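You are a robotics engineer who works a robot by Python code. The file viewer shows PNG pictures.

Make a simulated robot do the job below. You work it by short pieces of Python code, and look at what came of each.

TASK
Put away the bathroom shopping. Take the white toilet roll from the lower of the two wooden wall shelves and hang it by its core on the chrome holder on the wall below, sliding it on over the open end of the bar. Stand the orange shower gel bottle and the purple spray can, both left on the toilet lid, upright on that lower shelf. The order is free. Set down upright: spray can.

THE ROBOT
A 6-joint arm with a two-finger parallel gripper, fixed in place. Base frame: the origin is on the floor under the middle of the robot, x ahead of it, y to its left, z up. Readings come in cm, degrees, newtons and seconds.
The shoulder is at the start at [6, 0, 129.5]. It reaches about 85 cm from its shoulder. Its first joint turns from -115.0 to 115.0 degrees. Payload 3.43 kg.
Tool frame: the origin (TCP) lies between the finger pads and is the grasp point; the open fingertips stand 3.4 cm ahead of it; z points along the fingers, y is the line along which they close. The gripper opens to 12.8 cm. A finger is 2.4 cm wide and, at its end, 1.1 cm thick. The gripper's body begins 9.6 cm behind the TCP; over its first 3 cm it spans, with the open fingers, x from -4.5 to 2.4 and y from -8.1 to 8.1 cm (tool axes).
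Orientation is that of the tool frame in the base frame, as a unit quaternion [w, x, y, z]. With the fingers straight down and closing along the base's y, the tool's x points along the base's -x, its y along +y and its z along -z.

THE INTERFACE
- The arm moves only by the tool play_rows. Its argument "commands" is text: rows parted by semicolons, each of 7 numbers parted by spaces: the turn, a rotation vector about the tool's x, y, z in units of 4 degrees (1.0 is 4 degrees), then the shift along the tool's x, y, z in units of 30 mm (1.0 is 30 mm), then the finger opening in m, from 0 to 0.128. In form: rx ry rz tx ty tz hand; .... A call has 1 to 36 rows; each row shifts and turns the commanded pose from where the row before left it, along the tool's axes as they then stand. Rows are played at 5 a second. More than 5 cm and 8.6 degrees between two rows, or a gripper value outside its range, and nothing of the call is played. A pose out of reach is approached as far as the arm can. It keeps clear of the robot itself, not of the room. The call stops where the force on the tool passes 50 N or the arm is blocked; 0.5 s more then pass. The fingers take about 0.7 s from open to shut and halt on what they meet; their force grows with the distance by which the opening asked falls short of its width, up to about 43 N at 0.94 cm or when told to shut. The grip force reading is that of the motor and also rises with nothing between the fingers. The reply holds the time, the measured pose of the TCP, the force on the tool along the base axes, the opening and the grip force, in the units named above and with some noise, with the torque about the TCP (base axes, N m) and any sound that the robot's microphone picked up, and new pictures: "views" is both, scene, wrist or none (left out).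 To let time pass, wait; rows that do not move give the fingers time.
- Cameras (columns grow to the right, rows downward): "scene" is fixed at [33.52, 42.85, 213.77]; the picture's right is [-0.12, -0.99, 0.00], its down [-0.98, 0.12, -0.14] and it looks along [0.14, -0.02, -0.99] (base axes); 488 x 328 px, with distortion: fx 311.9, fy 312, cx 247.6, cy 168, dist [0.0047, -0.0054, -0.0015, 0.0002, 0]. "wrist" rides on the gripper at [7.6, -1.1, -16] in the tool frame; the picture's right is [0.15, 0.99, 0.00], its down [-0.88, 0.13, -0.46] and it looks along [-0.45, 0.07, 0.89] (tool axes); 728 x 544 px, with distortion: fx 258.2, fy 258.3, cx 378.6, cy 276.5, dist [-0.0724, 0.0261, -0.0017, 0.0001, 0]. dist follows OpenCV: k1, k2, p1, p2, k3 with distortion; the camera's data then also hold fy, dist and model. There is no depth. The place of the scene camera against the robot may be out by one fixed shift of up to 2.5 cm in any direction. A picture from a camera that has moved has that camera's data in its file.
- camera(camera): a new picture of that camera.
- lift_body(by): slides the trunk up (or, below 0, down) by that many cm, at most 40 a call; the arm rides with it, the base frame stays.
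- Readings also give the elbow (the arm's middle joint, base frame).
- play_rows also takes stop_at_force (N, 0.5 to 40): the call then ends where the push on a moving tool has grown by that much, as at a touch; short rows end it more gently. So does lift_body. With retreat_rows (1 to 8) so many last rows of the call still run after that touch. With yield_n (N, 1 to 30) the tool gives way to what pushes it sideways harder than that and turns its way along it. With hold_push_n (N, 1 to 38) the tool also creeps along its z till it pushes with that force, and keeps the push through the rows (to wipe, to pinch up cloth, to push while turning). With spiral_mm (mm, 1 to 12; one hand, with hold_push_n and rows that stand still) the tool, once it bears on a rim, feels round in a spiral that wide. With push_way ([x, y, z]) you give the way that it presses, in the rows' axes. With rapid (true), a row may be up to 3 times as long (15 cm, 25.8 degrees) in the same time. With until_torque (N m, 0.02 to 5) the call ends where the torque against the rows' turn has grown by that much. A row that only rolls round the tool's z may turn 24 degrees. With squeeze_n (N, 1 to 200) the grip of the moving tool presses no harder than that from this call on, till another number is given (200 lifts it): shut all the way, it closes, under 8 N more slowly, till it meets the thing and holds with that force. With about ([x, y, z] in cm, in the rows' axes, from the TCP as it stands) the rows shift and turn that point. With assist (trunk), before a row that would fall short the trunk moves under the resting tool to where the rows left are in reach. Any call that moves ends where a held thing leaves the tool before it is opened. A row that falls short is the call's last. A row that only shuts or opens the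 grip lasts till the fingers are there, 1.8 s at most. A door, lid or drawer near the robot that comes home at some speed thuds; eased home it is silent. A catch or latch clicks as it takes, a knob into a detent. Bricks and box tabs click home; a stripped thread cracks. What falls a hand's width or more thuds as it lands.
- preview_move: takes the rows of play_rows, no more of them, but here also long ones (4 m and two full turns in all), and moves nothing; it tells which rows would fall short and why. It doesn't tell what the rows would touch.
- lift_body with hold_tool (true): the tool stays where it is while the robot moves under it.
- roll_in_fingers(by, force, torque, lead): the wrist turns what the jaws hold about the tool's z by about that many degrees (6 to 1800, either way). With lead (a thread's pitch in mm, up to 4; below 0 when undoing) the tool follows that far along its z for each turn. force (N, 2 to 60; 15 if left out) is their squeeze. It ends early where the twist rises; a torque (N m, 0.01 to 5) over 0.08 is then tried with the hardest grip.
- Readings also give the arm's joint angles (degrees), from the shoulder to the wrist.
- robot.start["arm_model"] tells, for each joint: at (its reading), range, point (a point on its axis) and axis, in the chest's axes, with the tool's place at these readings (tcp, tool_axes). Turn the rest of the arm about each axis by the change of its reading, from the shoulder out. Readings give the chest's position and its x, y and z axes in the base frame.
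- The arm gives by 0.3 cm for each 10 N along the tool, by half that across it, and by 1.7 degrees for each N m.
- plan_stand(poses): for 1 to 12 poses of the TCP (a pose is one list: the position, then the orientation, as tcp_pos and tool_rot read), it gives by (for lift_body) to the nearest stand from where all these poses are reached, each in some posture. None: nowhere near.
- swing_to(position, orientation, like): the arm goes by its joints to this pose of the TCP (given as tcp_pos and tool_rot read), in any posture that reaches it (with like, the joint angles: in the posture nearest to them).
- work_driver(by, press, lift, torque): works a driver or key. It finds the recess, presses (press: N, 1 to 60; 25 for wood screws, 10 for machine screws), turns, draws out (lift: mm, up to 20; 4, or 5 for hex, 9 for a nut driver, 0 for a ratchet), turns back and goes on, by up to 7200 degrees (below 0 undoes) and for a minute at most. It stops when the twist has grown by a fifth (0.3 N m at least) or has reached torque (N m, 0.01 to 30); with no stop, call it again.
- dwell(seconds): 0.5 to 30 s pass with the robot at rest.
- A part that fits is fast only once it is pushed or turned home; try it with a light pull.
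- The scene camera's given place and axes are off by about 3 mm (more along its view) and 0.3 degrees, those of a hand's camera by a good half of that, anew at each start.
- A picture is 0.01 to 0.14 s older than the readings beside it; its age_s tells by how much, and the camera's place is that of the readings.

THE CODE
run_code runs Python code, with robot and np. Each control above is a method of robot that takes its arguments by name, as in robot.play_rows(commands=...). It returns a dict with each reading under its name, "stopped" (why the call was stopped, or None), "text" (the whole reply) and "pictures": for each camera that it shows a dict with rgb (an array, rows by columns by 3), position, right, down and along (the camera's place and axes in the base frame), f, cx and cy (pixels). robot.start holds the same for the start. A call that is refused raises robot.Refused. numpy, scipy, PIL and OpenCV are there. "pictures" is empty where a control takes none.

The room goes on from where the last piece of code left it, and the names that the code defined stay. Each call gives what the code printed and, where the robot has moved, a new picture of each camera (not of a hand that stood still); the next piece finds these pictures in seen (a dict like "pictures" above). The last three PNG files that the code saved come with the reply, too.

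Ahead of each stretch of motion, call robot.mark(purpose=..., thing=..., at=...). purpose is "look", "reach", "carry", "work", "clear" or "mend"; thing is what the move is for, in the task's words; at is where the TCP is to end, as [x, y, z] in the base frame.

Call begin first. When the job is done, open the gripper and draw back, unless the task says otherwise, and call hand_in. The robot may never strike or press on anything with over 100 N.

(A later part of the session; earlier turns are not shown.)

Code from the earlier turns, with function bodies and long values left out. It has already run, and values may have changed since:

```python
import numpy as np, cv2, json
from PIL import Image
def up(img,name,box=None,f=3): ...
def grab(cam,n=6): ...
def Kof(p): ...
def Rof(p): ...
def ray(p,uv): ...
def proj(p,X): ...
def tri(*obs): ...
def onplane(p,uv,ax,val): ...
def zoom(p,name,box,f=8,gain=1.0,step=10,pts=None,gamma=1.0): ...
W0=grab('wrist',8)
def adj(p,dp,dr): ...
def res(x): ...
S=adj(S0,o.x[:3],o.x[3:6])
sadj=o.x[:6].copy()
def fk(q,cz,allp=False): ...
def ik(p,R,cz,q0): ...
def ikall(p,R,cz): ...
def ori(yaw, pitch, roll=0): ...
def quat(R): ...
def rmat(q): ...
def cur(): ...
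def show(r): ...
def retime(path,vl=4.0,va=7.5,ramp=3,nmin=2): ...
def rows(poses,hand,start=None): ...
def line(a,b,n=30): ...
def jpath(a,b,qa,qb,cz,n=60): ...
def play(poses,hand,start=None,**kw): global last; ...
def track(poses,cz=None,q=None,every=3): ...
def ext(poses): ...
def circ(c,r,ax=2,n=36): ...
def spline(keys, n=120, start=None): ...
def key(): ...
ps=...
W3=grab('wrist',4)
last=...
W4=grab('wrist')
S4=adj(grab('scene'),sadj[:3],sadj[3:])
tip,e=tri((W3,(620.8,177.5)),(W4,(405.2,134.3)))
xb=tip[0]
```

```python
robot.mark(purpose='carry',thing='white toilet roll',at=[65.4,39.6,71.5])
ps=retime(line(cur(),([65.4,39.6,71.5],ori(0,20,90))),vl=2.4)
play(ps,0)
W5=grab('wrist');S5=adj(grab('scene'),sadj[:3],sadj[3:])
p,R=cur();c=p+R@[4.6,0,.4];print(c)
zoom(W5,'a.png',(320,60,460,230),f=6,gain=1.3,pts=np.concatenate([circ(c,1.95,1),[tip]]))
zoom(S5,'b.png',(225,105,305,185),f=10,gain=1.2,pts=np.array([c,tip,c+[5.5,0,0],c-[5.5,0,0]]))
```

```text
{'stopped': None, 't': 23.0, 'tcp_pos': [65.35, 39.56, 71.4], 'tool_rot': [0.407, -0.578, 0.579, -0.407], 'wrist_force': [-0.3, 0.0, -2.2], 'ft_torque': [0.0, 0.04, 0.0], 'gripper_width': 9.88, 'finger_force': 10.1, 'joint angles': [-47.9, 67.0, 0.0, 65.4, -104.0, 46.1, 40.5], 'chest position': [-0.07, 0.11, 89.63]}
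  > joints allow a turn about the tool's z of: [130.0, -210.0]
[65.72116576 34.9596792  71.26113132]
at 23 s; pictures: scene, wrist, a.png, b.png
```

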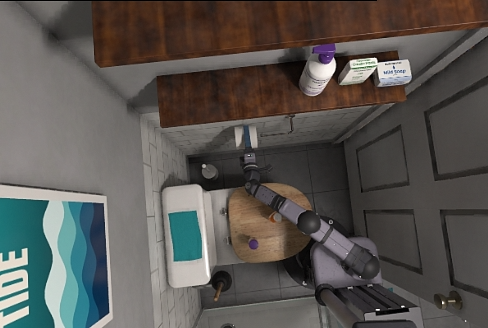

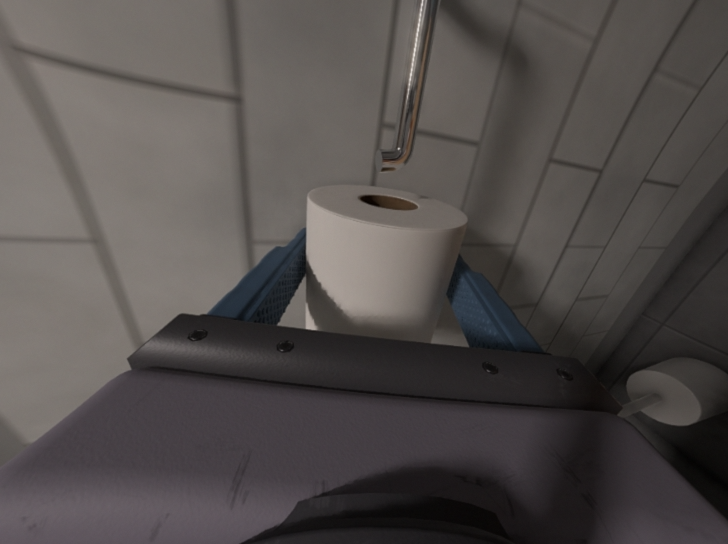

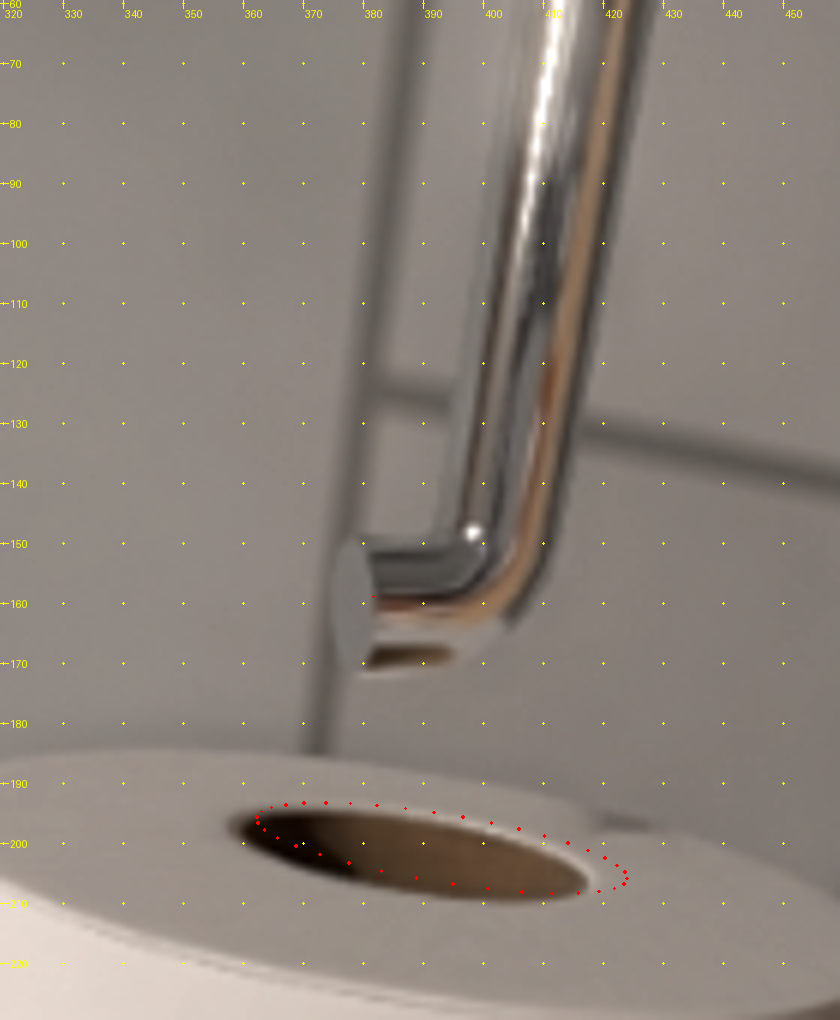

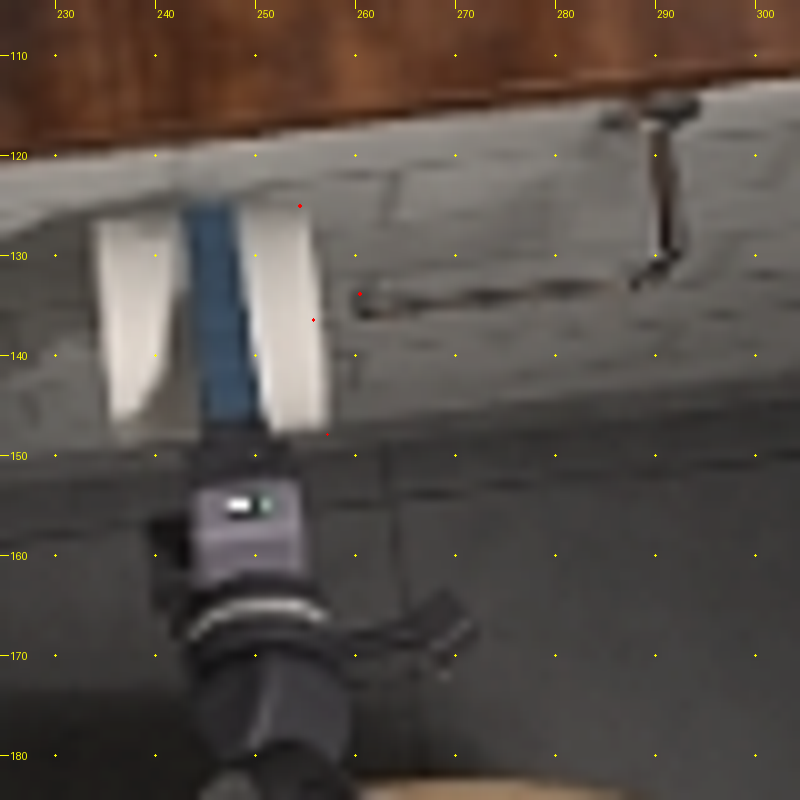

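```python
print(tri((W3,(620.8,177.5)),(W4,(405.2,134.3)),(W5,(378,160))))
robot.mark(purpose='carry',thing='white toilet roll',at=[65.6,25.3,69.8])
Rh=ori(0,20,90)
ps=retime(line(cur(),([65.6,37.5,71.35],Rh))+line(([65.6,37.5,71.35],Rh),([65.6,25.3,71.35],Rh))[1:],vl=1.0,ramp=2)
play(ps,0,stop_at_force=4)
W6=grab('wrist',4);S6=adj(grab('scene'),sadj[:3],sadj[3:])
zoom(S6,'b.png',(235,105,315,185),f=10,gain=1.2)
```

```text
(array([66.38, 32.75, 72.28]), [0.17, 0.16, 0.11])
{'stopped': None, 't': 29.2, 'tcp_pos': [65.73, 25.42, 71.51], 'tool_rot': [0.404, -0.58, 0.582, -0.402], 'wrist_force': [0.5, -0.1, -1.2], 'ft_torque': [0.03, 0.02, -0.01], 'gripper_width': 9.87, 'finger_force': 9.4, 'joint angles': [-35.0, 53.1, 0.0, 96.5, -132.1, 46.5, 66.6], 'chest position': [-0.08, 0.11, 89.63]}
  > joints allow a turn about the tool's z of: [100.0, -240.0]
at 29 s; pictures: scene, wrist, b.png
```

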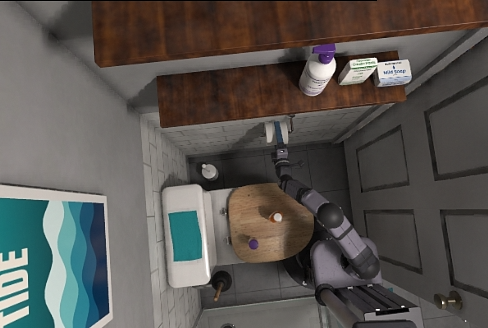

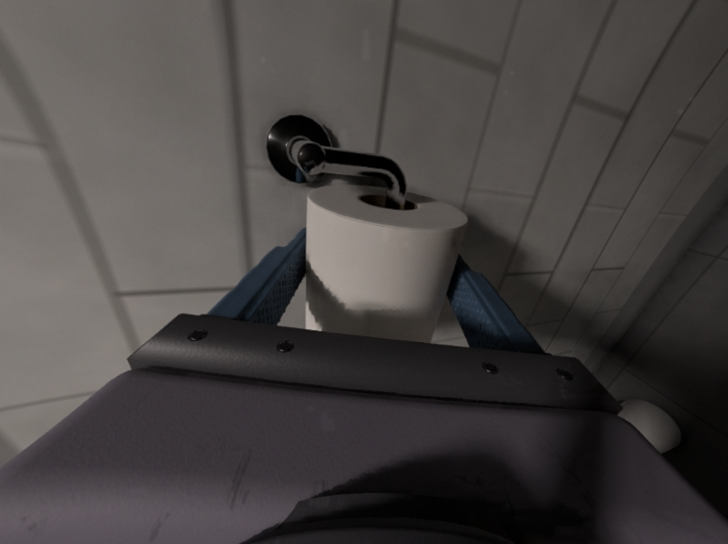

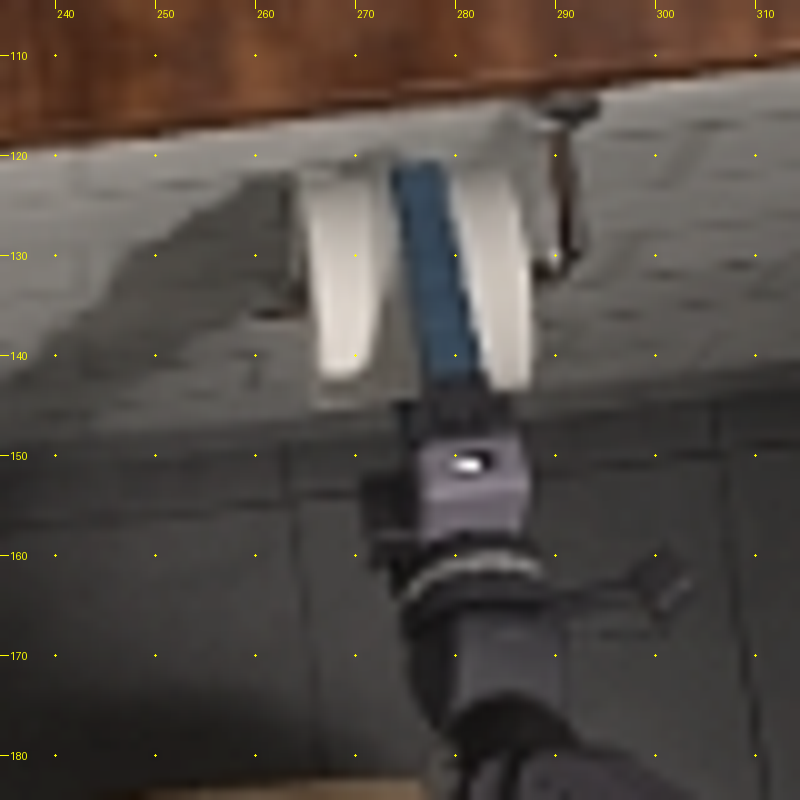

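```python
p,R=cur()
ps=retime(line(cur(),(p+[0.1,0,-2.05],R)),vl=.4,ramp=1)
play(ps,0,stop_at_force=2.5)
for yaw in(-65,0,25,60,90,115):
  for pit in(30,40,50): print('gel',yaw,pit,ikall([27.7,29.1,56],ori(yaw,pit),89.6))
for yaw in(20,45,75,100):
  for pit in(30,40): print('can',yaw,pit,ikall([15.9,41.9,55],ori(yaw,pit),89.6))
for y in(38,50):
 for yaw in(0,20,40):
  for pit in(30,40): print('shelf',y,yaw,pit,ikall([64.5,y,141],ori(yaw,pit),129.6))
```

```text
{'stopped': "stopped in row 6: the force on the tool changed by as much as was asked; the commanded pose now lies on the row's line, as far along as the tool got", 't': 31.1, 'tcp_pos': [65.86, 25.24, 69.87], 'tool_rot': [0.404, -0.58, 0.582, -0.402], 'wrist_force': [1.3, 0.0, -0.4], 'ft_torque': [0.03, -0.03, -0.02], 'gripper_width': 9.87, 'finger_force': 9.9, 'joint angles': [-34.9, 55.6, 0.0, 95.2, -133.1, 47.3, 67.9], 'chest position': [-0.09, 0.1, 89.62]}
  > joints allow a turn about the tool's z of: [100.0, -240.0]
  > stopped in row 6: the force on the tool changed by as much as was asked; the commanded pose now lies on the row's line, as far along as the tool got
gel -65 30 [[-76.0, 80.0, 0.0, 64.0, -33.0, 89.0, -22.0], [-76.0, 80.0, 0.0, 64.0, 147.0, -89.0, 158.0]]
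gel -65 40 [[-74.0, 71.0, 0.0, 76.0, -31.0, 77.0, -21.0], [-74.0, 71.0, 0.0, 76.0, 149.0, -77.0, 159.0]]
gel -65 50 [[-71.0, 63.0, 0.0, 87.0, -30.0, 64.0, -22.0], [-71.0, 63.0, 0.0, 87.0, 150.0, -64.0, 158.0]]
gel 0 30 [[-90.0, 65.0, 0.0, 120.0, -93.0, 60.0, 6.0]]
gel 0 40 [[-85.0, 58.0, 0.0, 125.0, -97.0, 50.0, 3.0]]
gel 0 50 [[-79.0, 51.0, 0.0, 127.0, -99.0, 40.0, -2.0]]
gel 25 30 [[-84.0, 67.0, 0.0, 136.0, -129.0, 73.0, 21.0], [-84.0, 67.0, 0.0, 136.0, 51.0, -73.0, -159.0]]
gel 25 40 [[-79.0, 59.0, 0.0, 139.0, -136.0, 62.0, 16.0], [-78.0, 59.0, 0.0, 139.0, 44.0, -62.0, -164.0]]
gel 25 50 [[-72.0, 51.0, 0.0, 139.0, -140.0, 47.0, 10.0], [-72.0, 51.0, 0.0, 139.0, 40.0, -47.0, -170.0]]
gel 60 30 [[-43.0, 72.0, 0.0, 143.0, -14.0, -94.0, 171.0]]
gel 60 40 []
gel 60 50 []
gel 90 30 [[-19.0, 66.0, 0.0, 131.0, -63.0, -67.0, 162.0], [-19.0, 66.0, 0.0, 131.0, 117.0, 67.0, -18.0]]
gel 90 40 [[-24.0, 58.0, 0.0, 135.0, -57.0, -56.0, 166.0], [-24.0, 58.0, 0.0, 135.0, 123.0, 56.0, -14.0]]
gel 90 50 [[-31.0, 51.0, 0.0, 136.0, -53.0, -44.0, 172.0], [-31.0, 51.0, 0.0, 136.0, 127.0, 44.0, -8.0]]
gel 115 30 [[-17.0, 65.0, 0.0, 114.0, 82.0, 60.0, 1.0]]
gel 115 40 [[-21.0, 58.0, 0.0, 119.0, 84.0, 50.0, 3.0]]
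gel 115 50 [[-27.0, 52.0, 0.0, 122.0, -95.0, -40.0, -171.0], [-27.0, 52.0, 0.0, 122.0, 85.0, 40.0, 9.0]]
can 20 30 [[-107.0, 69.0, 0.0, 105.0, -89.0, 60.0, -8.0], [-107.0, 69.0, 0.0, 105.0, 91.0, -60.0, 172.0]]
can 20 40 [[-103.0, 62.0, 0.0, 109.0, -89.0, 50.0, -12.0], [-103.0, 62.0, 0.0, 109.0, 91.0, -50.0, 168.0]]
can 45 30 [[-102.0, 67.0, 0.0, 123.0, -127.0, 66.0, 9.0], [-102.0, 67.0, 0.0, 123.0, 53.0, -66.0, -171.0]]
can 45 40 [[-97.0, 60.0, 0.0, 125.0, -130.0, 53.0, 4.0]]
can 75 30 []
can 75 40 []
can 100 30 [[-56.0, 67.0, 0.0, 127.0, -39.0, -71.0, 170.0], [-56.0, 67.0, 0.0, 127.0, 141.0, 71.0, -10.0]]
can 100 40 [[-60.0, 60.0, 0.0, 129.0, 144.0, 56.0, -6.0]]
shelf 38 0 30 [[-46.0, 43.0, 0.0, 45.0, -50.0, 54.0, -118.0], [-46.0, 43.0, 0.0, 45.0, 130.0, -54.0, 62.0]]
shelf 38 0 40 []
shelf 38 20 30 [[-39.0, 31.0, 0.0, 65.0, -34.0, 30.0, -140.0], [-39.0, 31.0, 0.0, 65.0, 146.0, -30.0, 40.0]]
shelf 38 20 40 [[-38.0, 39.0, 0.0, 45.0, -18.0, 49.0, -156.0], [-38.0, 39.0, 0.0, 45.0, 162.0, -49.0, 24.0]]
shelf 38 40 30 [[-30.0, 30.0, 0.0, 67.0, -159.0, -25.0, -24.0], [-30.0, 30.0, 0.0, 67.0, 21.0, 25.0, 156.0]]
shelf 38 40 40 [[-30.0, 37.0, 0.0, 48.0, 10.0, 46.0, 167.0]]
shelf 50 0 30 []
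shelf 50 0 40 []
shelf 50 20 30 []
shelf 50 20 40 []
shelf 50 40 30 []
shelf 50 40 40 []
at 31 s; pictures: scene, wrist
```

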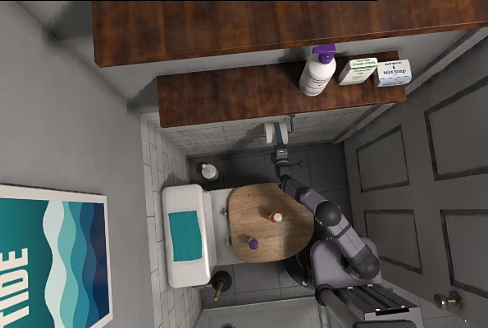

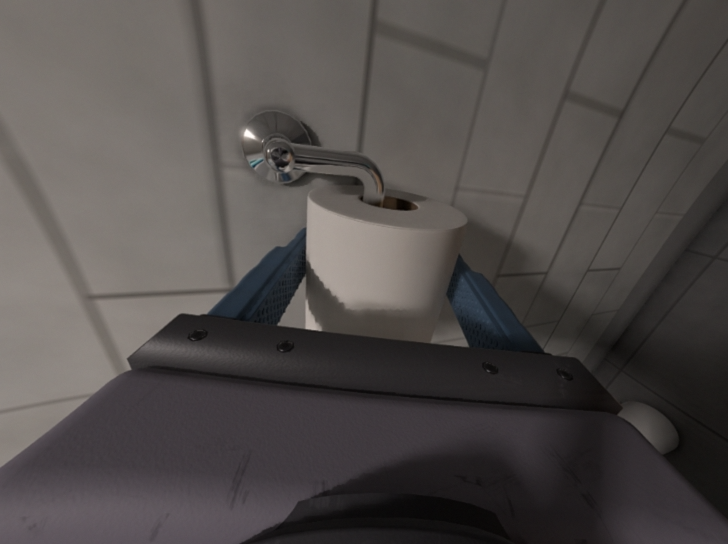

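```python
p,R=cur();k0=key();print(np.round(k0,1))
p1=p+[0,0,-.3];p2=p1-R[:,2]*10.5
psA=[(p1,R)]*3+retime(line((p1,R),(p2,R)),vl=2.6)
psB=retime(spline([[*p2,*k0[3:]],[40,32,76,6,24,52],[23,39.5,74,25,25,14],[13.2,39.6,68,40,25,0]]),vl=3.6)
q=track(psA);track(psB,q=q,every=2);ext(psB)
print(len(psA),len(psB),robot.preview_move(commands=rows(psA+psB,.128))['text'])
print(ikall([15.9,41.9,55],ori(40,25),89.6),ikall([64,45,140],ori(15,25),129.6),ikall([64,45,143],ori(15,25),129.6))
```

```text
[65.9 25.2 69.9  0.  20.5 90.2]
0 tcp [65.9 25.2 69.6] z [ 0.94  0.   -0.35] q [ -35.   56.   95. -134.   47.   68.] e 0.0 elb [ 28.  15. 103.] wr [42. 25. 78.]
3 tcp [65.2 25.2 69.8] z [ 0.94  0.   -0.35] q [ -35.   55.   97. -133.   48.   69.] e 0.0 elb [ 28.  15. 104.] wr [42. 25. 79.]
6 tcp [60.  25.2 71.8] z [ 0.94  0.   -0.35] q [ -40.   48.  109. -131.   53.   72.] e 0.0 elb [ 25.  16. 107.] wr [36. 25. 81.]
9 tcp [56.  25.2 73.2] z [ 0.94  0.   -0.35] q [ -44.   42.  117. -128.   55.   73.] e 0.0 elb [ 22.  16. 109.] wr [33. 25. 82.]
0 tcp [55.1 25.6 73.5] z [ 0.93  0.   -0.35] q [ -45.   41.  118. -127.   56.   70.] e 0.0 elb [ 22.  16. 110.] wr [32. 26. 82.]
2 tcp [50.3 27.6 74.8] z [ 0.93  0.02 -0.38] q [ -52.   37.  123. -120.   56.   57.] e 0.0 elb [ 19.  16. 111.] wr [27. 27. 84.]
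4 tcp [44.7 30.  75.7] z [ 0.92  0.06 -0.4 ] q [ -61.   32.  127. -113.   57.   43.] e 0.0 elb [ 15.  16. 113.] wr [22. 29. 86.]
6 tcp [39.2 32.4 76. ] z [ 0.91  0.1  -0.41] q [ -71.   30.  130. -106.   59.   29.] e 0.0 elb [ 12.  17. 114.] wr [16. 30. 86.]
8 tcp [34.1 35.1 75.7] z [ 0.89  0.17 -0.41] q [ -80.   30.  130. -102.   60.   17.] e 0.0 elb [  9.  18. 114.] wr [12. 31. 86.]
10 tcp [29.4 37.8 75.2] z [ 0.87  0.26 -0.42] q [ -87.   31.  130. -100.   60.    6.] e 0.0 elb [  7.  18. 113.] wr [ 8. 31. 86.]
12 tcp [24.4 39.4 74.3] z [ 0.83  0.36 -0.42] q [ -95.   32.  132. -100.   61.   -1.] e 0.0 elb [  4.  19. 113.] wr [ 3. 30. 85.]
14 tcp [18.8 39.6 72.1] z [ 0.78  0.47 -0.42] q [-104.   35.  135. -103.   62.   -4.] e 0.0 elb [  1.  19. 112.] wr [-1. 28. 83.]
16 tcp [14.1 39.6 68.7] z [ 0.71  0.56 -0.42] q [-111.   42.  136. -106.   64.   -2.] e 0.0 elb [ -2.  21. 109.] wr [-4. 25. 79.]
17 tcp [13.2 39.6 68. ] z [ 0.69  0.58 -0.42] q [-112.   43.  136. -108.   65.   -1.] e 0.11 elb [ -3.  21. 109.] wr [-4. 25. 79.]
hand extent [-0.1 15.5 65.2] [60.9 48.  91.8]
10 18 would fall short: row 26, 27, 28 (row 26: the arm would meet the robot's body; short by 1.4 cm and 3.0 degrees; no clear posture reaches the last pose from here; it does with the tool turned by [-10.0, 11.0, 0.0] degrees about the base axes; with assist the robot looks for a place from which the rows are in reach)
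[[-105.0, 71.0, 0.0, 118.0, -118.0, 69.0, 8.0], [-105.0, 71.0, 0.0, 118.0, 62.0, -69.0, -172.0]] [[-47.0, 43.0, 0.0, 51.0, -52.0, 38.0, -119.0], [-47.0, 43.0, 0.0, 51.0, 128.0, -38.0, 61.0]] [[-47.0, 44.0, 0.0, 43.0, -46.0, 42.0, -127.0], [-47.0, 44.0, 0.0, 43.0, 133.0, -42.0, 53.0]]
at 31 s; pictures: scene, wrist
```

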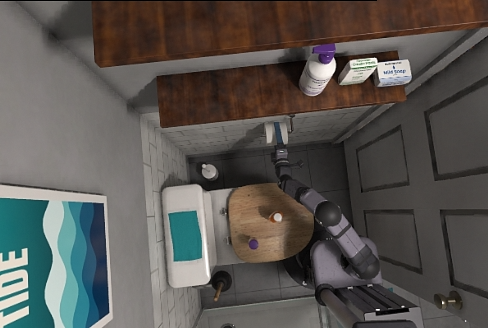

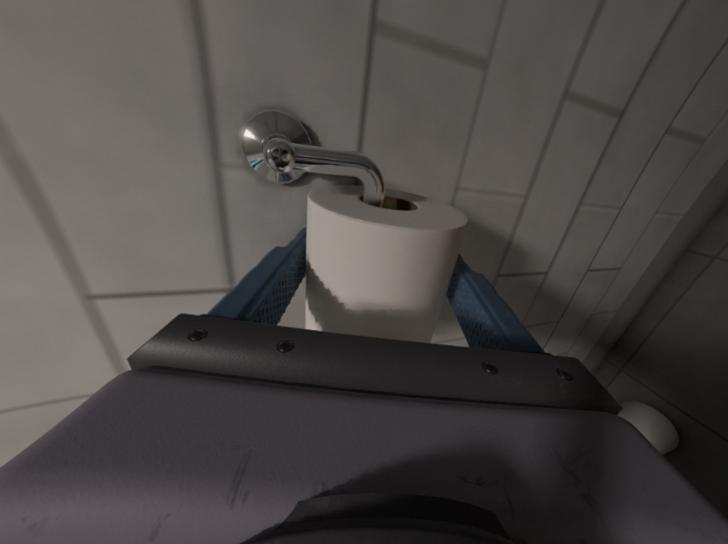

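```python
for yaw,pit in[(15,30),(25,25),(25,30),(30,30),(35,30),(25,35),(35,35)]:
    Rg=ori(yaw,pit);pg=np.array([15.9,41.9,55]);d=np.array([np.cos(np.radians(yaw)),np.sin(np.radians(yaw)),0])
    pp=pg-d*1.5+[0,0,12.5]
    psB=retime(spline([[*p2,*k0[3:]],[40,33,76,5,24,52],[24,40.5,74,yaw*.6,pit,14],[*pp,yaw,pit,0]]),vl=3.6)
    print(yaw,pit,len(psA+psB),robot.preview_move(commands=rows(psA+psB+line((pp,Rg),(pg,Rg),5)[1:],.128))['text'][:150],ikall(pp,Rg,89.6)[:1])
for pit in(30,35):
  for yaw in (10,20): print(pit,yaw,ikall([63.5,44,141],ori(yaw,pit),129.6)[:1])
```

```text
15 30 27 would fall short: row 26, 27 (row 26: the arm would meet the robot's body; short by 1.4 cm and 2.0 degrees; another posture of the arm reaches the las [[-109.0, 47.0, 0.0, 112.0, -75.0, 64.0, -23.0]]
25 25 27 would fall short: row 25, 26, 27 (row 25: the arm would meet the robot's body; short by 0.7 cm and 1.0 degrees; another posture of the arm reaches the [[-111.0, 48.0, 0.0, 121.0, -89.0, 65.0, -13.0]]
25 30 27 would fall short: row 26, 27 (row 26: the arm would meet the robot's body; short by 1.6 cm and 3.0 degrees; another posture of the arm reaches the las [[-109.0, 44.0, 0.0, 122.0, -87.0, 60.0, -17.0]]
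30 30 27 would fall short: row 26, 27 (row 26: the arm would meet the robot's body; short by 1.0 cm and 2.0 degrees; another posture of the arm reaches the las [[-109.0, 43.0, 0.0, 126.0, -95.0, 58.0, -13.0]]
35 30 28 would fall short: row 28 (row 28: the arm would meet the robot's body; short by 1.2 cm and 2.0 degrees; another posture of the arm reaches the last po [[-108.0, 41.0, 0.0, 130.0, -103.0, 58.0, -9.0]]
25 35 27 would fall short: row 27 (row 27: the arm would meet the robot's body; short by 1.1 cm and 2.0 degrees; another posture of the arm reaches the last po [[-107.0, 41.0, 0.0, 123.0, -86.0, 54.0, -21.0]]
35 35 28 every row is in reach [[-106.0, 38.0, 0.0, 131.0, -101.0, 52.0, -14.0]]
30 10 [[-48.0, 47.0, 0.0, 37.0, -43.0, 51.0, -128.0]]
30 20 [[-45.0, 40.0, 0.0, 50.0, -36.0, 38.0, -137.0]]
35 10 []
35 20 [[-44.0, 45.0, 0.0, 37.0, -27.0, 48.0, -147.0]]
at 31 s; pictures: scene, wrist
```

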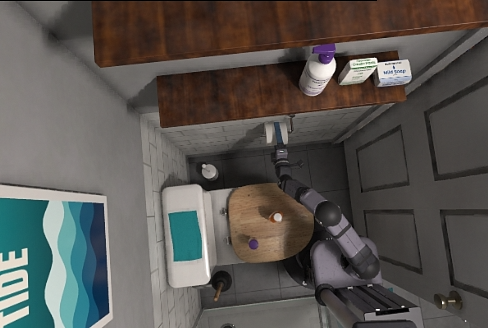

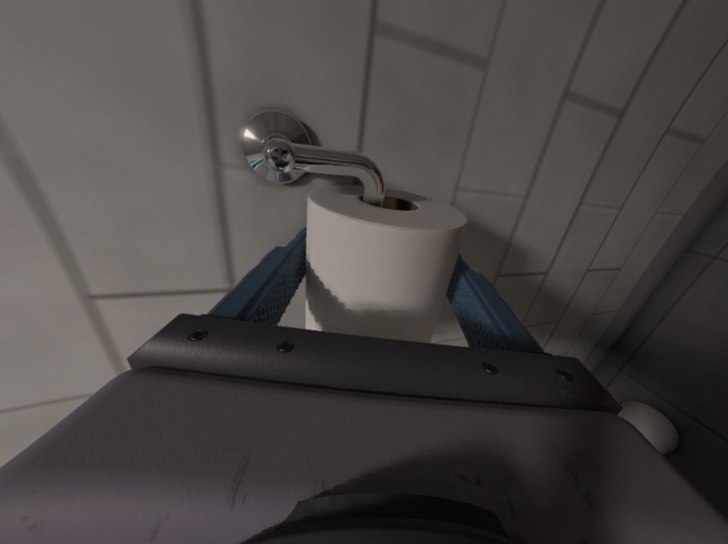

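```python
Rg=ori(40,32);pg=np.array([15.9,41.9,55]);pp=np.array([15.6,41.7,69])
psB=retime(spline([[*p2,*k0[3:]],[41,33,76,6,25,52],[26,40.5,74.5,24,31,15],[*pp,40,34,0]]),vl=3.6)
t=robot.preview_move(commands=rows(psA+psB+line(psB[-1],(pg,Rg),5)[1:],.128))['text'];print(t)
if t.startswith('every'):
    robot.mark(purpose='clear',thing='white toilet roll',at=p2.round(1).tolist())
    play(psA,.128,views='wrist');W7=last['pictures']['wrist'];Image.fromarray(W7['rgb']).save('a.png')
    if last['stopped'] is None:
        robot.mark(purpose='reach',thing='purple spray can',at=pg.tolist())
        play(psB,np.linspace(.128,.10,len(psB)),start=psA[-1])
        W8=grab('wrist');S8=adj(grab('scene'),sadj[:3],sadj[3:])
```

```text
every row is in reach
{'stopped': None, 't': 33.5, 'tcp_pos': [55.98, 25.23, 73.27], 'tool_rot': [-0.401, 0.582, -0.58, 0.405], 'wrist_force': [-0.1, 0.5, -0.5], 'ft_torque': [-0.02, 0.03, 0.02], 'gripper_width': 12.77, 'finger_force': 0.1, 'joint angles': [-43.6, 42.4, 0.0, 116.9, -128.1, 55.5, 72.4], 'chest position': [-0.09, 0.1, 89.63]}
  > joints allow a turn about the tool's z of: [100.0, -240.0]
{'stopped': None, 't': 37.6, 'tcp_pos': [15.39, 41.57, 68.81], 'tool_rot': [-0.156, 0.828, 0.305, 0.444], 'wrist_force': [0.0, -0.8, -0.1], 'ft_torque': [0.02, 0.02, 0.01], 'gripper_width': 9.89, 'finger_force': 0.1, 'joint angles': [-103.3, 35.2, 0.0, 134.0, -109.1, 51.9, -13.1], 'chest position': [-0.09, 0.1, 89.63]}
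  > joints allow a turn about the tool's z of: [180.0, -160.0]
at 38 s; pictures: scene, wrist, a.png
```

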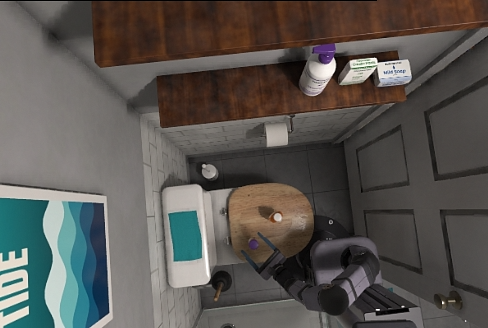

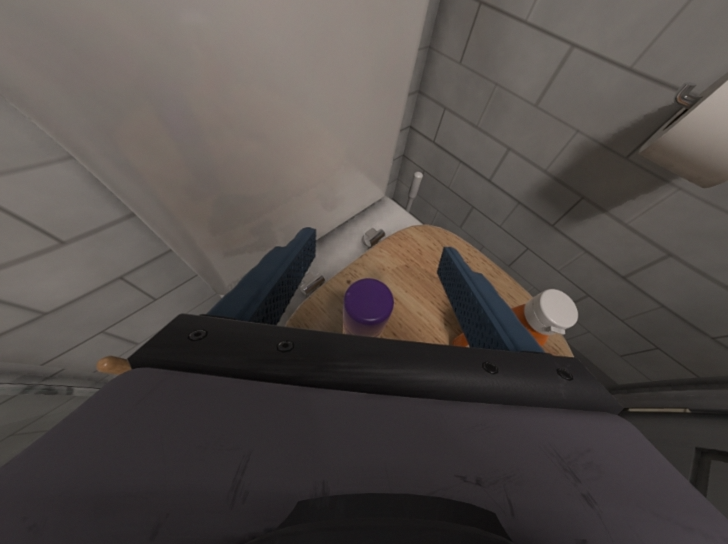

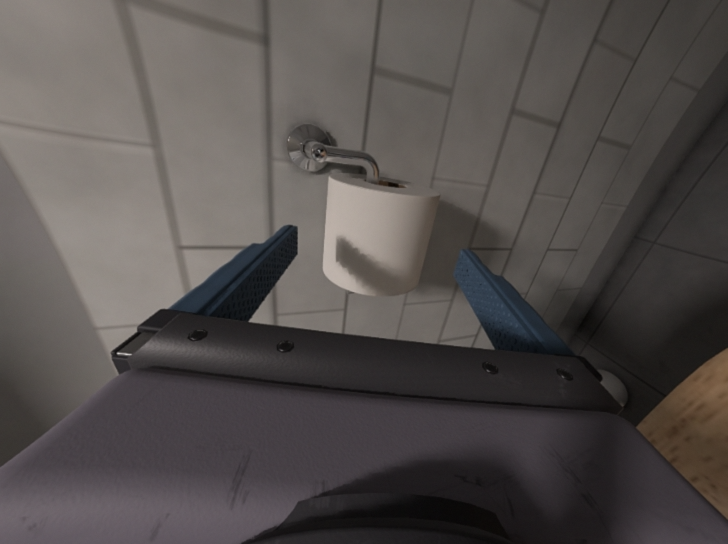

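```python
zoom(W8,'a.png',(320,215,450,345),f=8,gain=1.5,pts=[[15.9,41.9,62.6],[40.4,41.3,45.9],[21.8,50.2,46.1]])
zoom(W8,'b.png',(440,270,590,365),f=8,gain=1.4,pts=[[27.7,29.1,63.6]])
zoom(S8,'c.png',(262,202,292,232),f=28,gain=1.2,step=5)
```

```text
at 38 s; pictures: a.png, b.png, c.png
```

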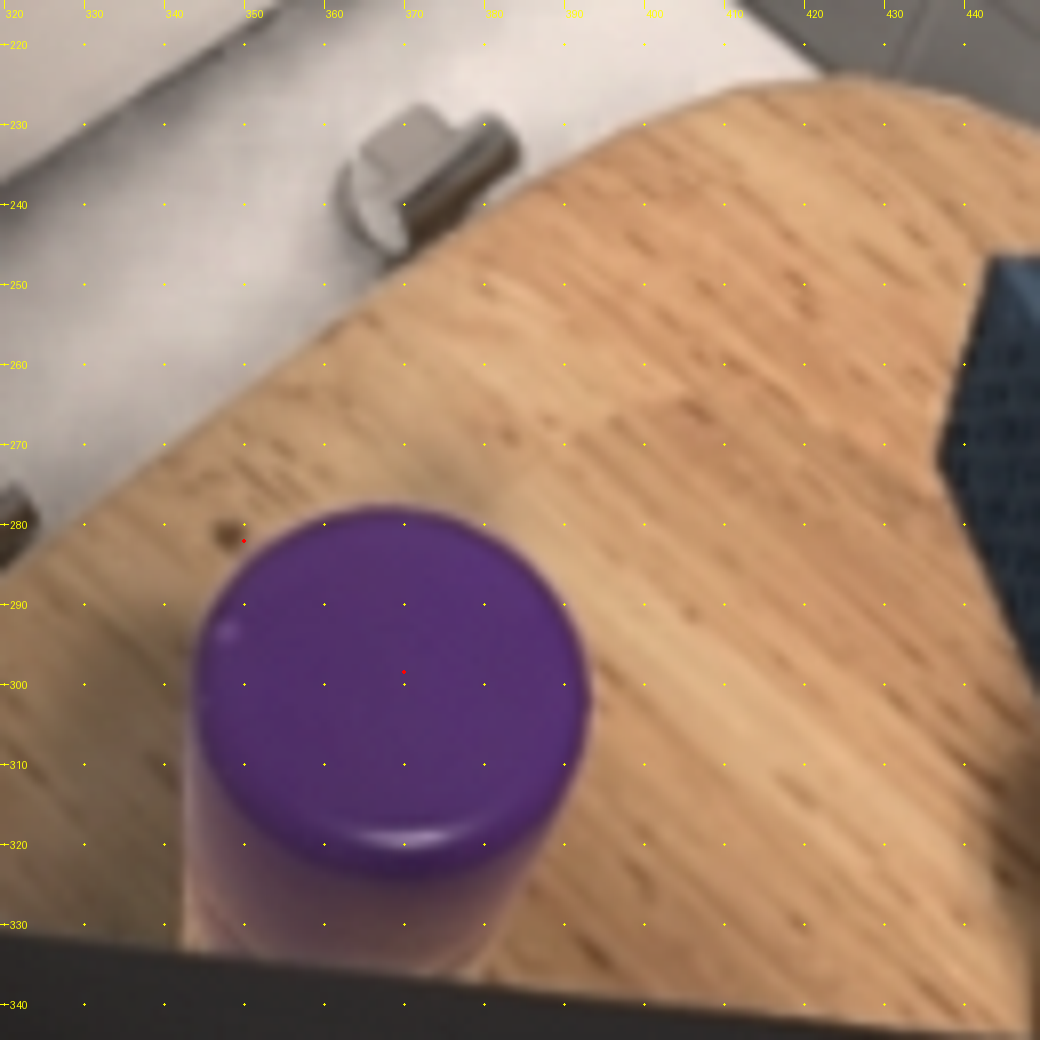

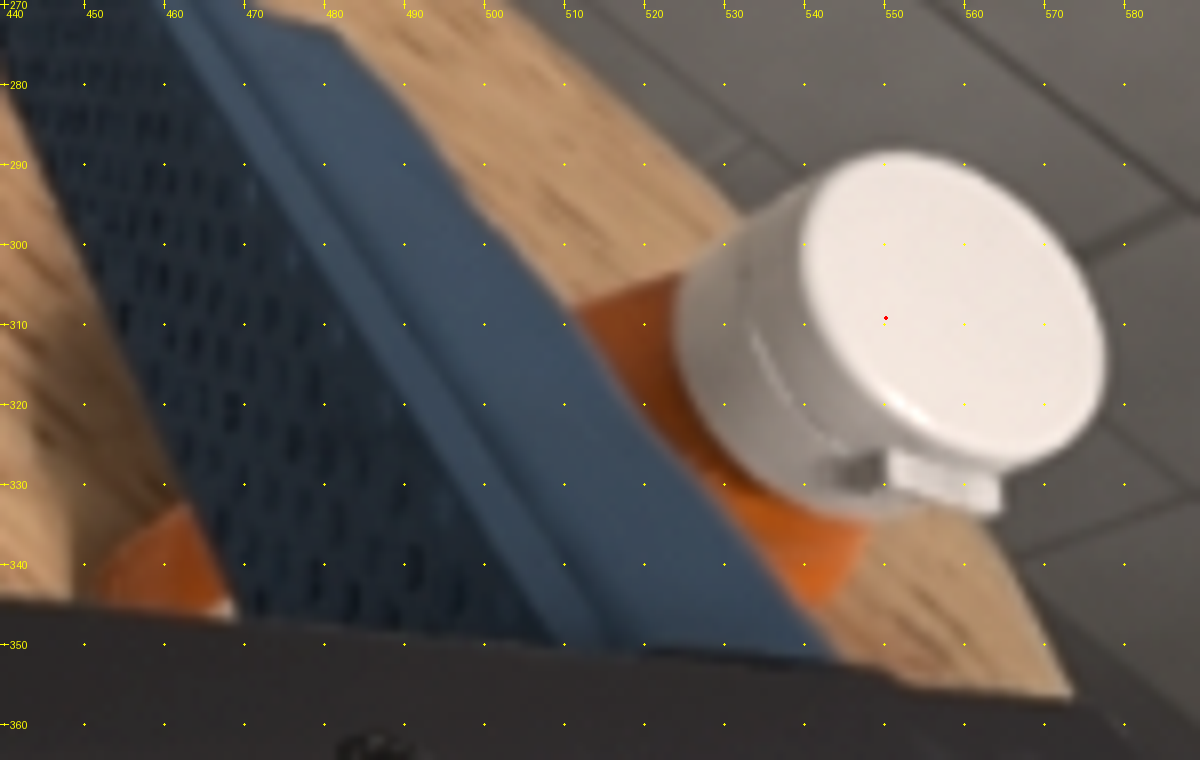

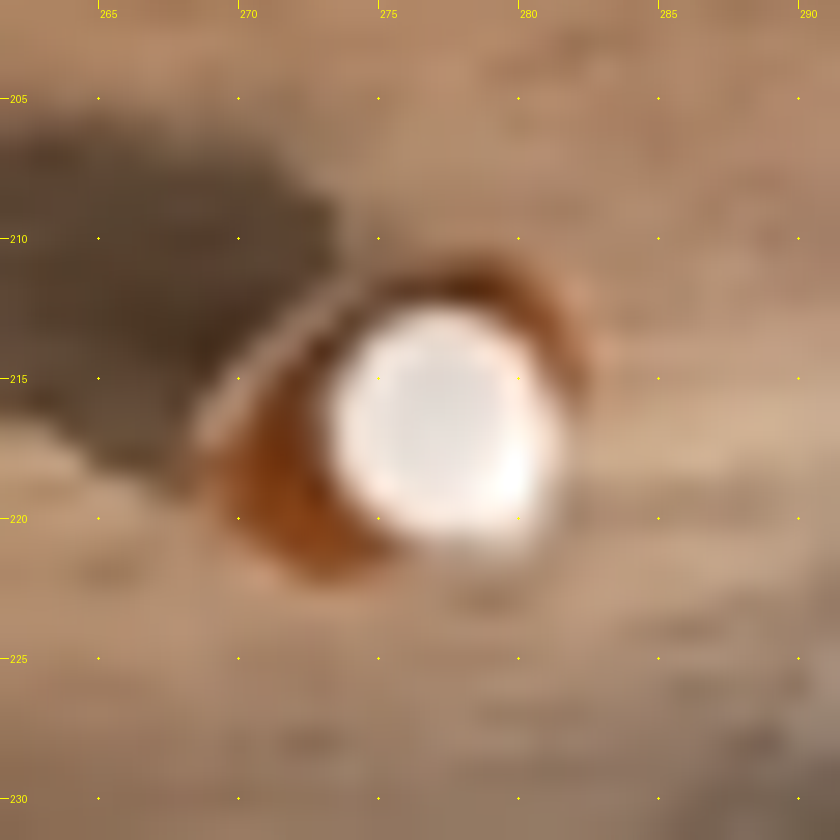

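```python
can,e=tri((W8,(368.5,298.8)),(W0,(460.7,124.2)),(S,(253.2,244.3)));print('can',can,e)
gel,e=tri((W8,(558.3,308.3)),(W0,(418.9,154)),(S,(277,216.6)));print('gel',gel,e)
print('lid',tri((W8,(348,281.3)),(W0,(464.8,146)),(S,(235.5,231.5))))
a=onplane(W8,(551,326),2,gel[2]-.3);b=onplane(W8,(564,329.5),2,gel[2]-.3);c=onplane(W8,(558.3,308.3),2,gel[2]);print(a,b,c,np.degrees(np.arctan2(*((a+b)/2-c)[1::-1])))
print('cistern',onplane(W8,(386,197),2,42),tri((W8,(386,197)),(W0,(475.5,205))), onplane(S,(203,200),2,81),onplane(S,(210,270),2,81))
pg=np.array([can[0],can[1],55.]);Rg=ori(40,32)
robot.mark(purpose='reach',thing='purple spray can',at=pg.tolist())
ps=retime(line(cur(),(pg,Rg)),vl=2.4)
play(ps,.099,views='wrist');W9=last['pictures']['wrist'];Image.fromarray(W9['rgb']).save('a.png')
if last['stopped'] is None and np.linalg.norm(last['wrist_force'])<4:
    last=robot.play_rows(commands='0 0 0 0 0 0 0',squeeze_n=25);show(last)
```

```text
can [15.8  41.86 62.49] [0.13, 0.25, 0.21]
gel [27.54 28.97 64.46] [0.1, 0.18, 0.25]
lid (array([21.65, 50.26, 46.16]), [0.23, 0.28, 0.25])
[25.64 28.5  64.16] [26.31 27.4  64.16] [27.59 28.87 64.46] -150.3315895011786
cistern [44.02 62.4  42.  ] (array([45.61, 64.  , 40.17]), [0.43, 0.43]) [38.63 61.01 81.  ] [ 9.75 60.88 81.  ]
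{'stopped': None, 't': 39.6, 'tcp_pos': [15.82, 42.08, 54.81], 'tool_rot': [-0.171, 0.823, 0.297, 0.453], 'wrist_force': [-1.0, 0.3, 0.2], 'ft_torque': [0.02, 0.0, 0.02], 'gripper_width': 9.89, 'finger_force': 0.1, 'joint angles': [-102.5, 65.4, 0.0, 120.3, -121.1, 60.7, 6.6], 'chest position': [-0.09, 0.1, 89.63]}
  > joints allow a turn about the tool's z of: [160.0, -170.0]
{'stopped': None, 't': 41.8, 'tcp_pos': [15.84, 42.1, 54.83], 'tool_rot': [-0.169, 0.823, 0.3, 0.451], 'wrist_force': [0.2, 0.6, -0.6], 'ft_torque': [-0.02, 0.0, -0.02], 'gripper_width': 4.73, 'finger_force': 25.2, 'joint angles': [-102.4, 65.1, 0.0, 120.3, -120.9, 60.3, 6.1], 'chest position': [-0.09, 0.1, 89.63]}
  > mean force: [-0.02, -0.14, -0.02]
  > joints allow a turn about the tool's z of: [160.0, -170.0]
at 42 s; pictures: scene, wrist, a.png
```

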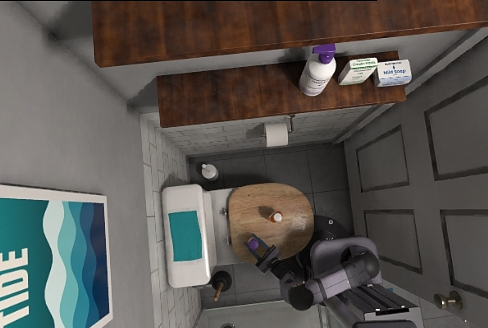

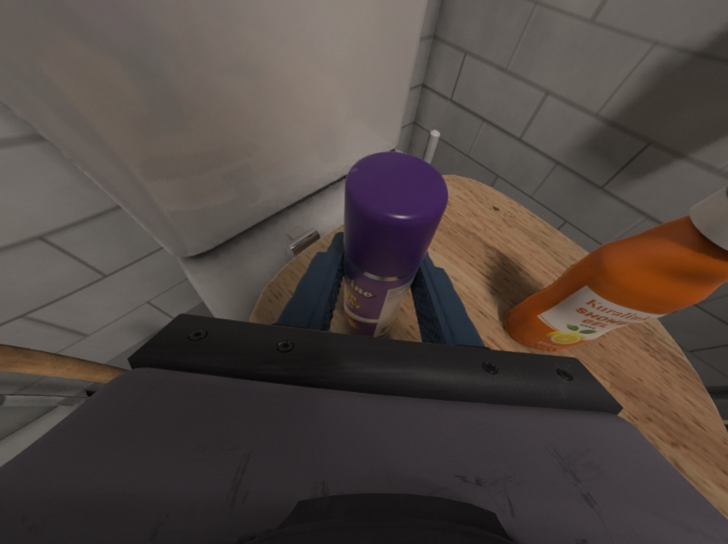

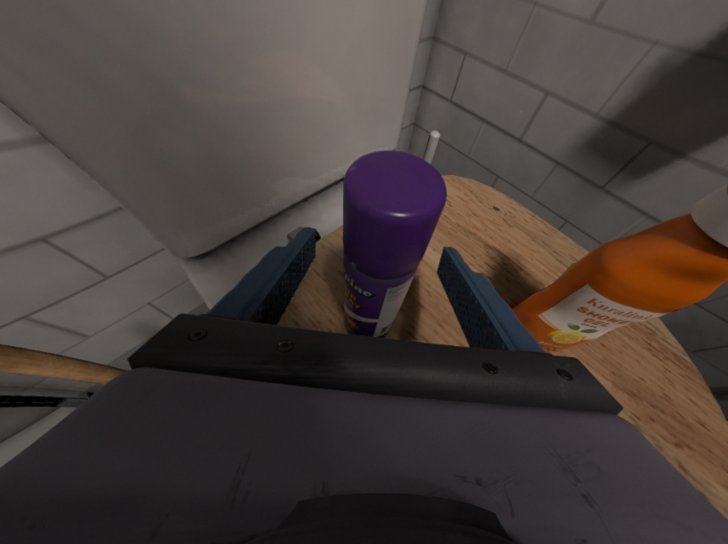

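```python
W10=grab('wrist',4);kc=key();print(np.round(kc,1));pc_grasp=cur()
print(ikall([64.3,45,141.5],ori(20,kc[4]),129.6))
ps=retime(spline([kc,[16.5,42.2,63,39,kc[4],kc[5]],[27,43,82,28,kc[4],kc[5]],[49,43,102.5,20,kc[4],kc[5]]]),vl=4)
q=track(ps);t=robot.preview_move(commands=rows(ps,0))['text'];print(t)
track(line(([49,43,142.5],ori(20,32)),([64.3,45,141],ori(20,32)),6),cz=129.6,q=q,every=1)
if t.startswith('every'):
    robot.mark(purpose='carry',thing='purple spray can',at=[64.3,45,139])
    play(ps,0,views='wrist');W11=last['pictures']['wrist'];Image.fromarray(W11['rgb']).save('a.png')
    if last['stopped'] is None and last['gripper_width']>4:
        last=robot.lift_body(by=40);show(last)
```

```text
[15.8 42.1 54.8 40.6 32.4  0.5]
[[-45.0, 48.0, 0.0, 33.0, -28.0, 47.0, -146.0], [-45.0, 48.0, 0.0, 33.0, 152.0, -47.0, 34.0]]
0 tcp [15.9 42.1 56.1] z [ 0.64  0.55 -0.54] q [-102.   63.  122. -120.   60.    5.] e 0.0 elb [ -0.  27. 100.] wr [-0. 28. 70.]
3 tcp [17.2 42.3 66. ] z [ 0.67  0.52 -0.54] q [-101.   43.  130. -113.   55.   -7.] e 0.0 elb [  2.  22. 109.] wr [ 0. 29. 79.]
6 tcp [22.5 42.8 76. ] z [ 0.72  0.44 -0.54] q [ -93.   24.  130. -100.   49.  -30.] e 0.0 elb [  5.  15. 115.] wr [ 4. 32. 89.]
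9 tcp [29.3 43.  85. ] z [ 0.75  0.38 -0.54] q [-83.  13. 123. -87.  44. -55.] e 0.0 elb [  7.  10. 118.] wr [10. 34. 98.]
12 tcp [37.1 43.  93.2] z [ 0.78  0.33 -0.54] q [-71.  10. 109. -73.  41. -81.] e 0.0 elb [  9.   8. 118.] wr [ 18.  35. 107.]
15 tcp [ 45.9  43.  100.4] z [ 0.79  0.3  -0.54] q [ -61.   14.   90.  -56.   41. -107.] e 0.0 elb [ 11.   9. 118.] wr [ 26.  36. 114.]
17 tcp [ 49.   43.  102.5] z [ 0.79  0.29 -0.54] q [ -57.   17.   81.  -50.   42. -116.] e 0.0 elb [ 13.  10. 117.] wr [ 29.  36. 116.]
every row is in reach
0 tcp [ 49.   43.  142.5] z [ 0.8   0.29 -0.53] q [ -57.   17.   82.  -51.   42. -116.] e 0.0 elb [ 12.  10. 157.] wr [ 29.  36. 156.]
1 tcp [ 52.1  43.4 142.2] z [ 0.8   0.29 -0.53] q [ -54.   21.   76.  -48.   40. -120.] e 0.0 elb [ 14.  11. 156.] wr [ 32.  36. 156.]
2 tcp [ 55.1  43.8 141.9] z [ 0.8   0.29 -0.53] q [ -51.   26.   70.  -44.   39. -125.] e 0.0 elb [ 16.  13. 155.] wr [ 35.  37. 155.]
3 tcp [ 58.2  44.2 141.6] z [ 0.8   0.29 -0.53] q [ -49.   32.   62.  -40.   40. -131.] e 0.0 elb [ 18.  14. 153.] wr [ 38.  37. 155.]
4 tcp [ 61.2  44.6 141.3] z [ 0.8   0.29 -0.53] q [ -47.   38.   51.  -35.   41. -137.] e 0.0 elb [ 20.  15. 151.] wr [ 41.  37. 155.]
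5 tcp [ 64.3  45.  141. ] z [ 0.8   0.29 -0.53] q [ -45.   47.   37.  -30.   45. -144.] e 0.0 elb [ 23.  17. 147.] wr [ 44.  38. 154.]
{'stopped': 'stopped in row 7: the held thing left the tool; the commanded pose is now the measured one', 't': 43.8, 'tcp_pos': [20.55, 42.59, 73.18], 'tool_rot': [-0.14, 0.841, 0.249, 0.46], 'wrist_force': [0.1, 0.1, 0.2], 'ft_torque': [0.0, -0.01, -0.02], 'gripper_width': 1.83, 'finger_force': 0.1, 'joint angles': [-95.6, 28.7, 0.0, 131.1, -104.0, 50.1, -22.9], 'chest position': [-0.09, 0.1, 89.63]}
  > joints allow a turn about the tool's z of: [190.0, -150.0]
  > stopped in row 7: the held thing left the tool; the commanded pose is now the measured one
at 44 s; pictures: scene, wrist, a.png
```

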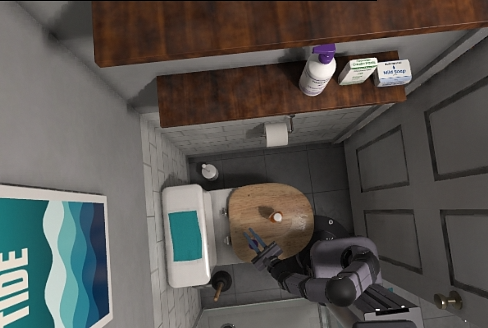

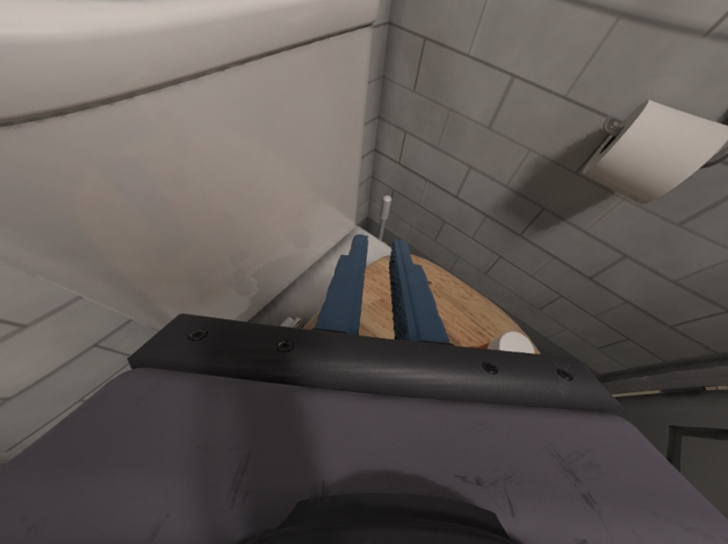

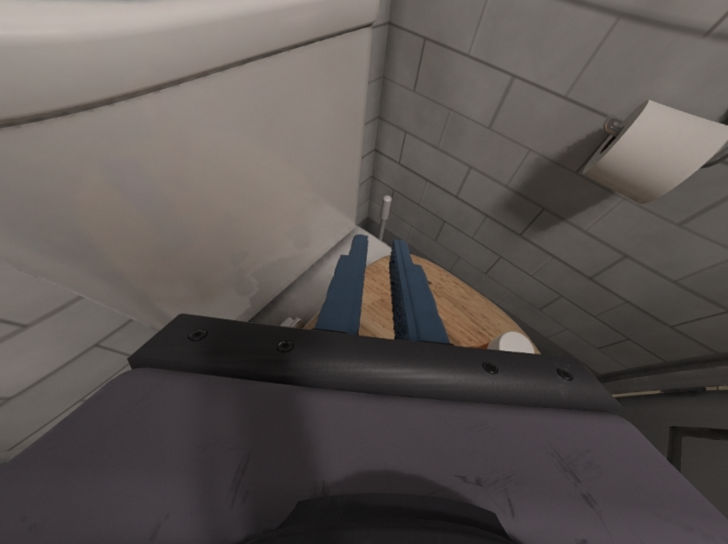

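```python
print(last['text'])
S12=adj(grab('scene',10),sadj[:3],sadj[3:])
zoom(S12,'a.png',(215,195,305,285),f=11,gain=1.4)
zoom(S8,'b.png',(215,195,305,285),f=11,gain=1.4)
zoom(W10,'c.png',(270,140,500,350),f=5,gain=1.8)
```

```text
t: 43.8
tcp_pos: [20.55, 42.59, 73.18]
tool_rot: [-0.14, 0.841, 0.249, 0.46]
wrist_force: [0.1, 0.1, 0.2]
ft_torque: [0.0, -0.01, -0.02]
gripper_width: 1.83
finger_force: 0.1
joint angles: [-95.6, 28.7, 0.0, 131.1, -104.0, 50.1, -22.9]
elbow: [4.18, 17.35, 114.12]
joints allow a turn about the tool's z of: [190.0, -150.0]
trunk travel left (down, up): [-57.5, 41.5]
chest position: [-0.09, 0.1, 89.63]
chest axes: [[1.0, 0.0, 0.0], [0.0, 1.0, 0.0], [0.0, 0.0, 1.0]]
stopped in row 7: the held thing left the tool; the commanded pose is now the measured one
at 44 s; pictures: a.png, b.png, c.png
```

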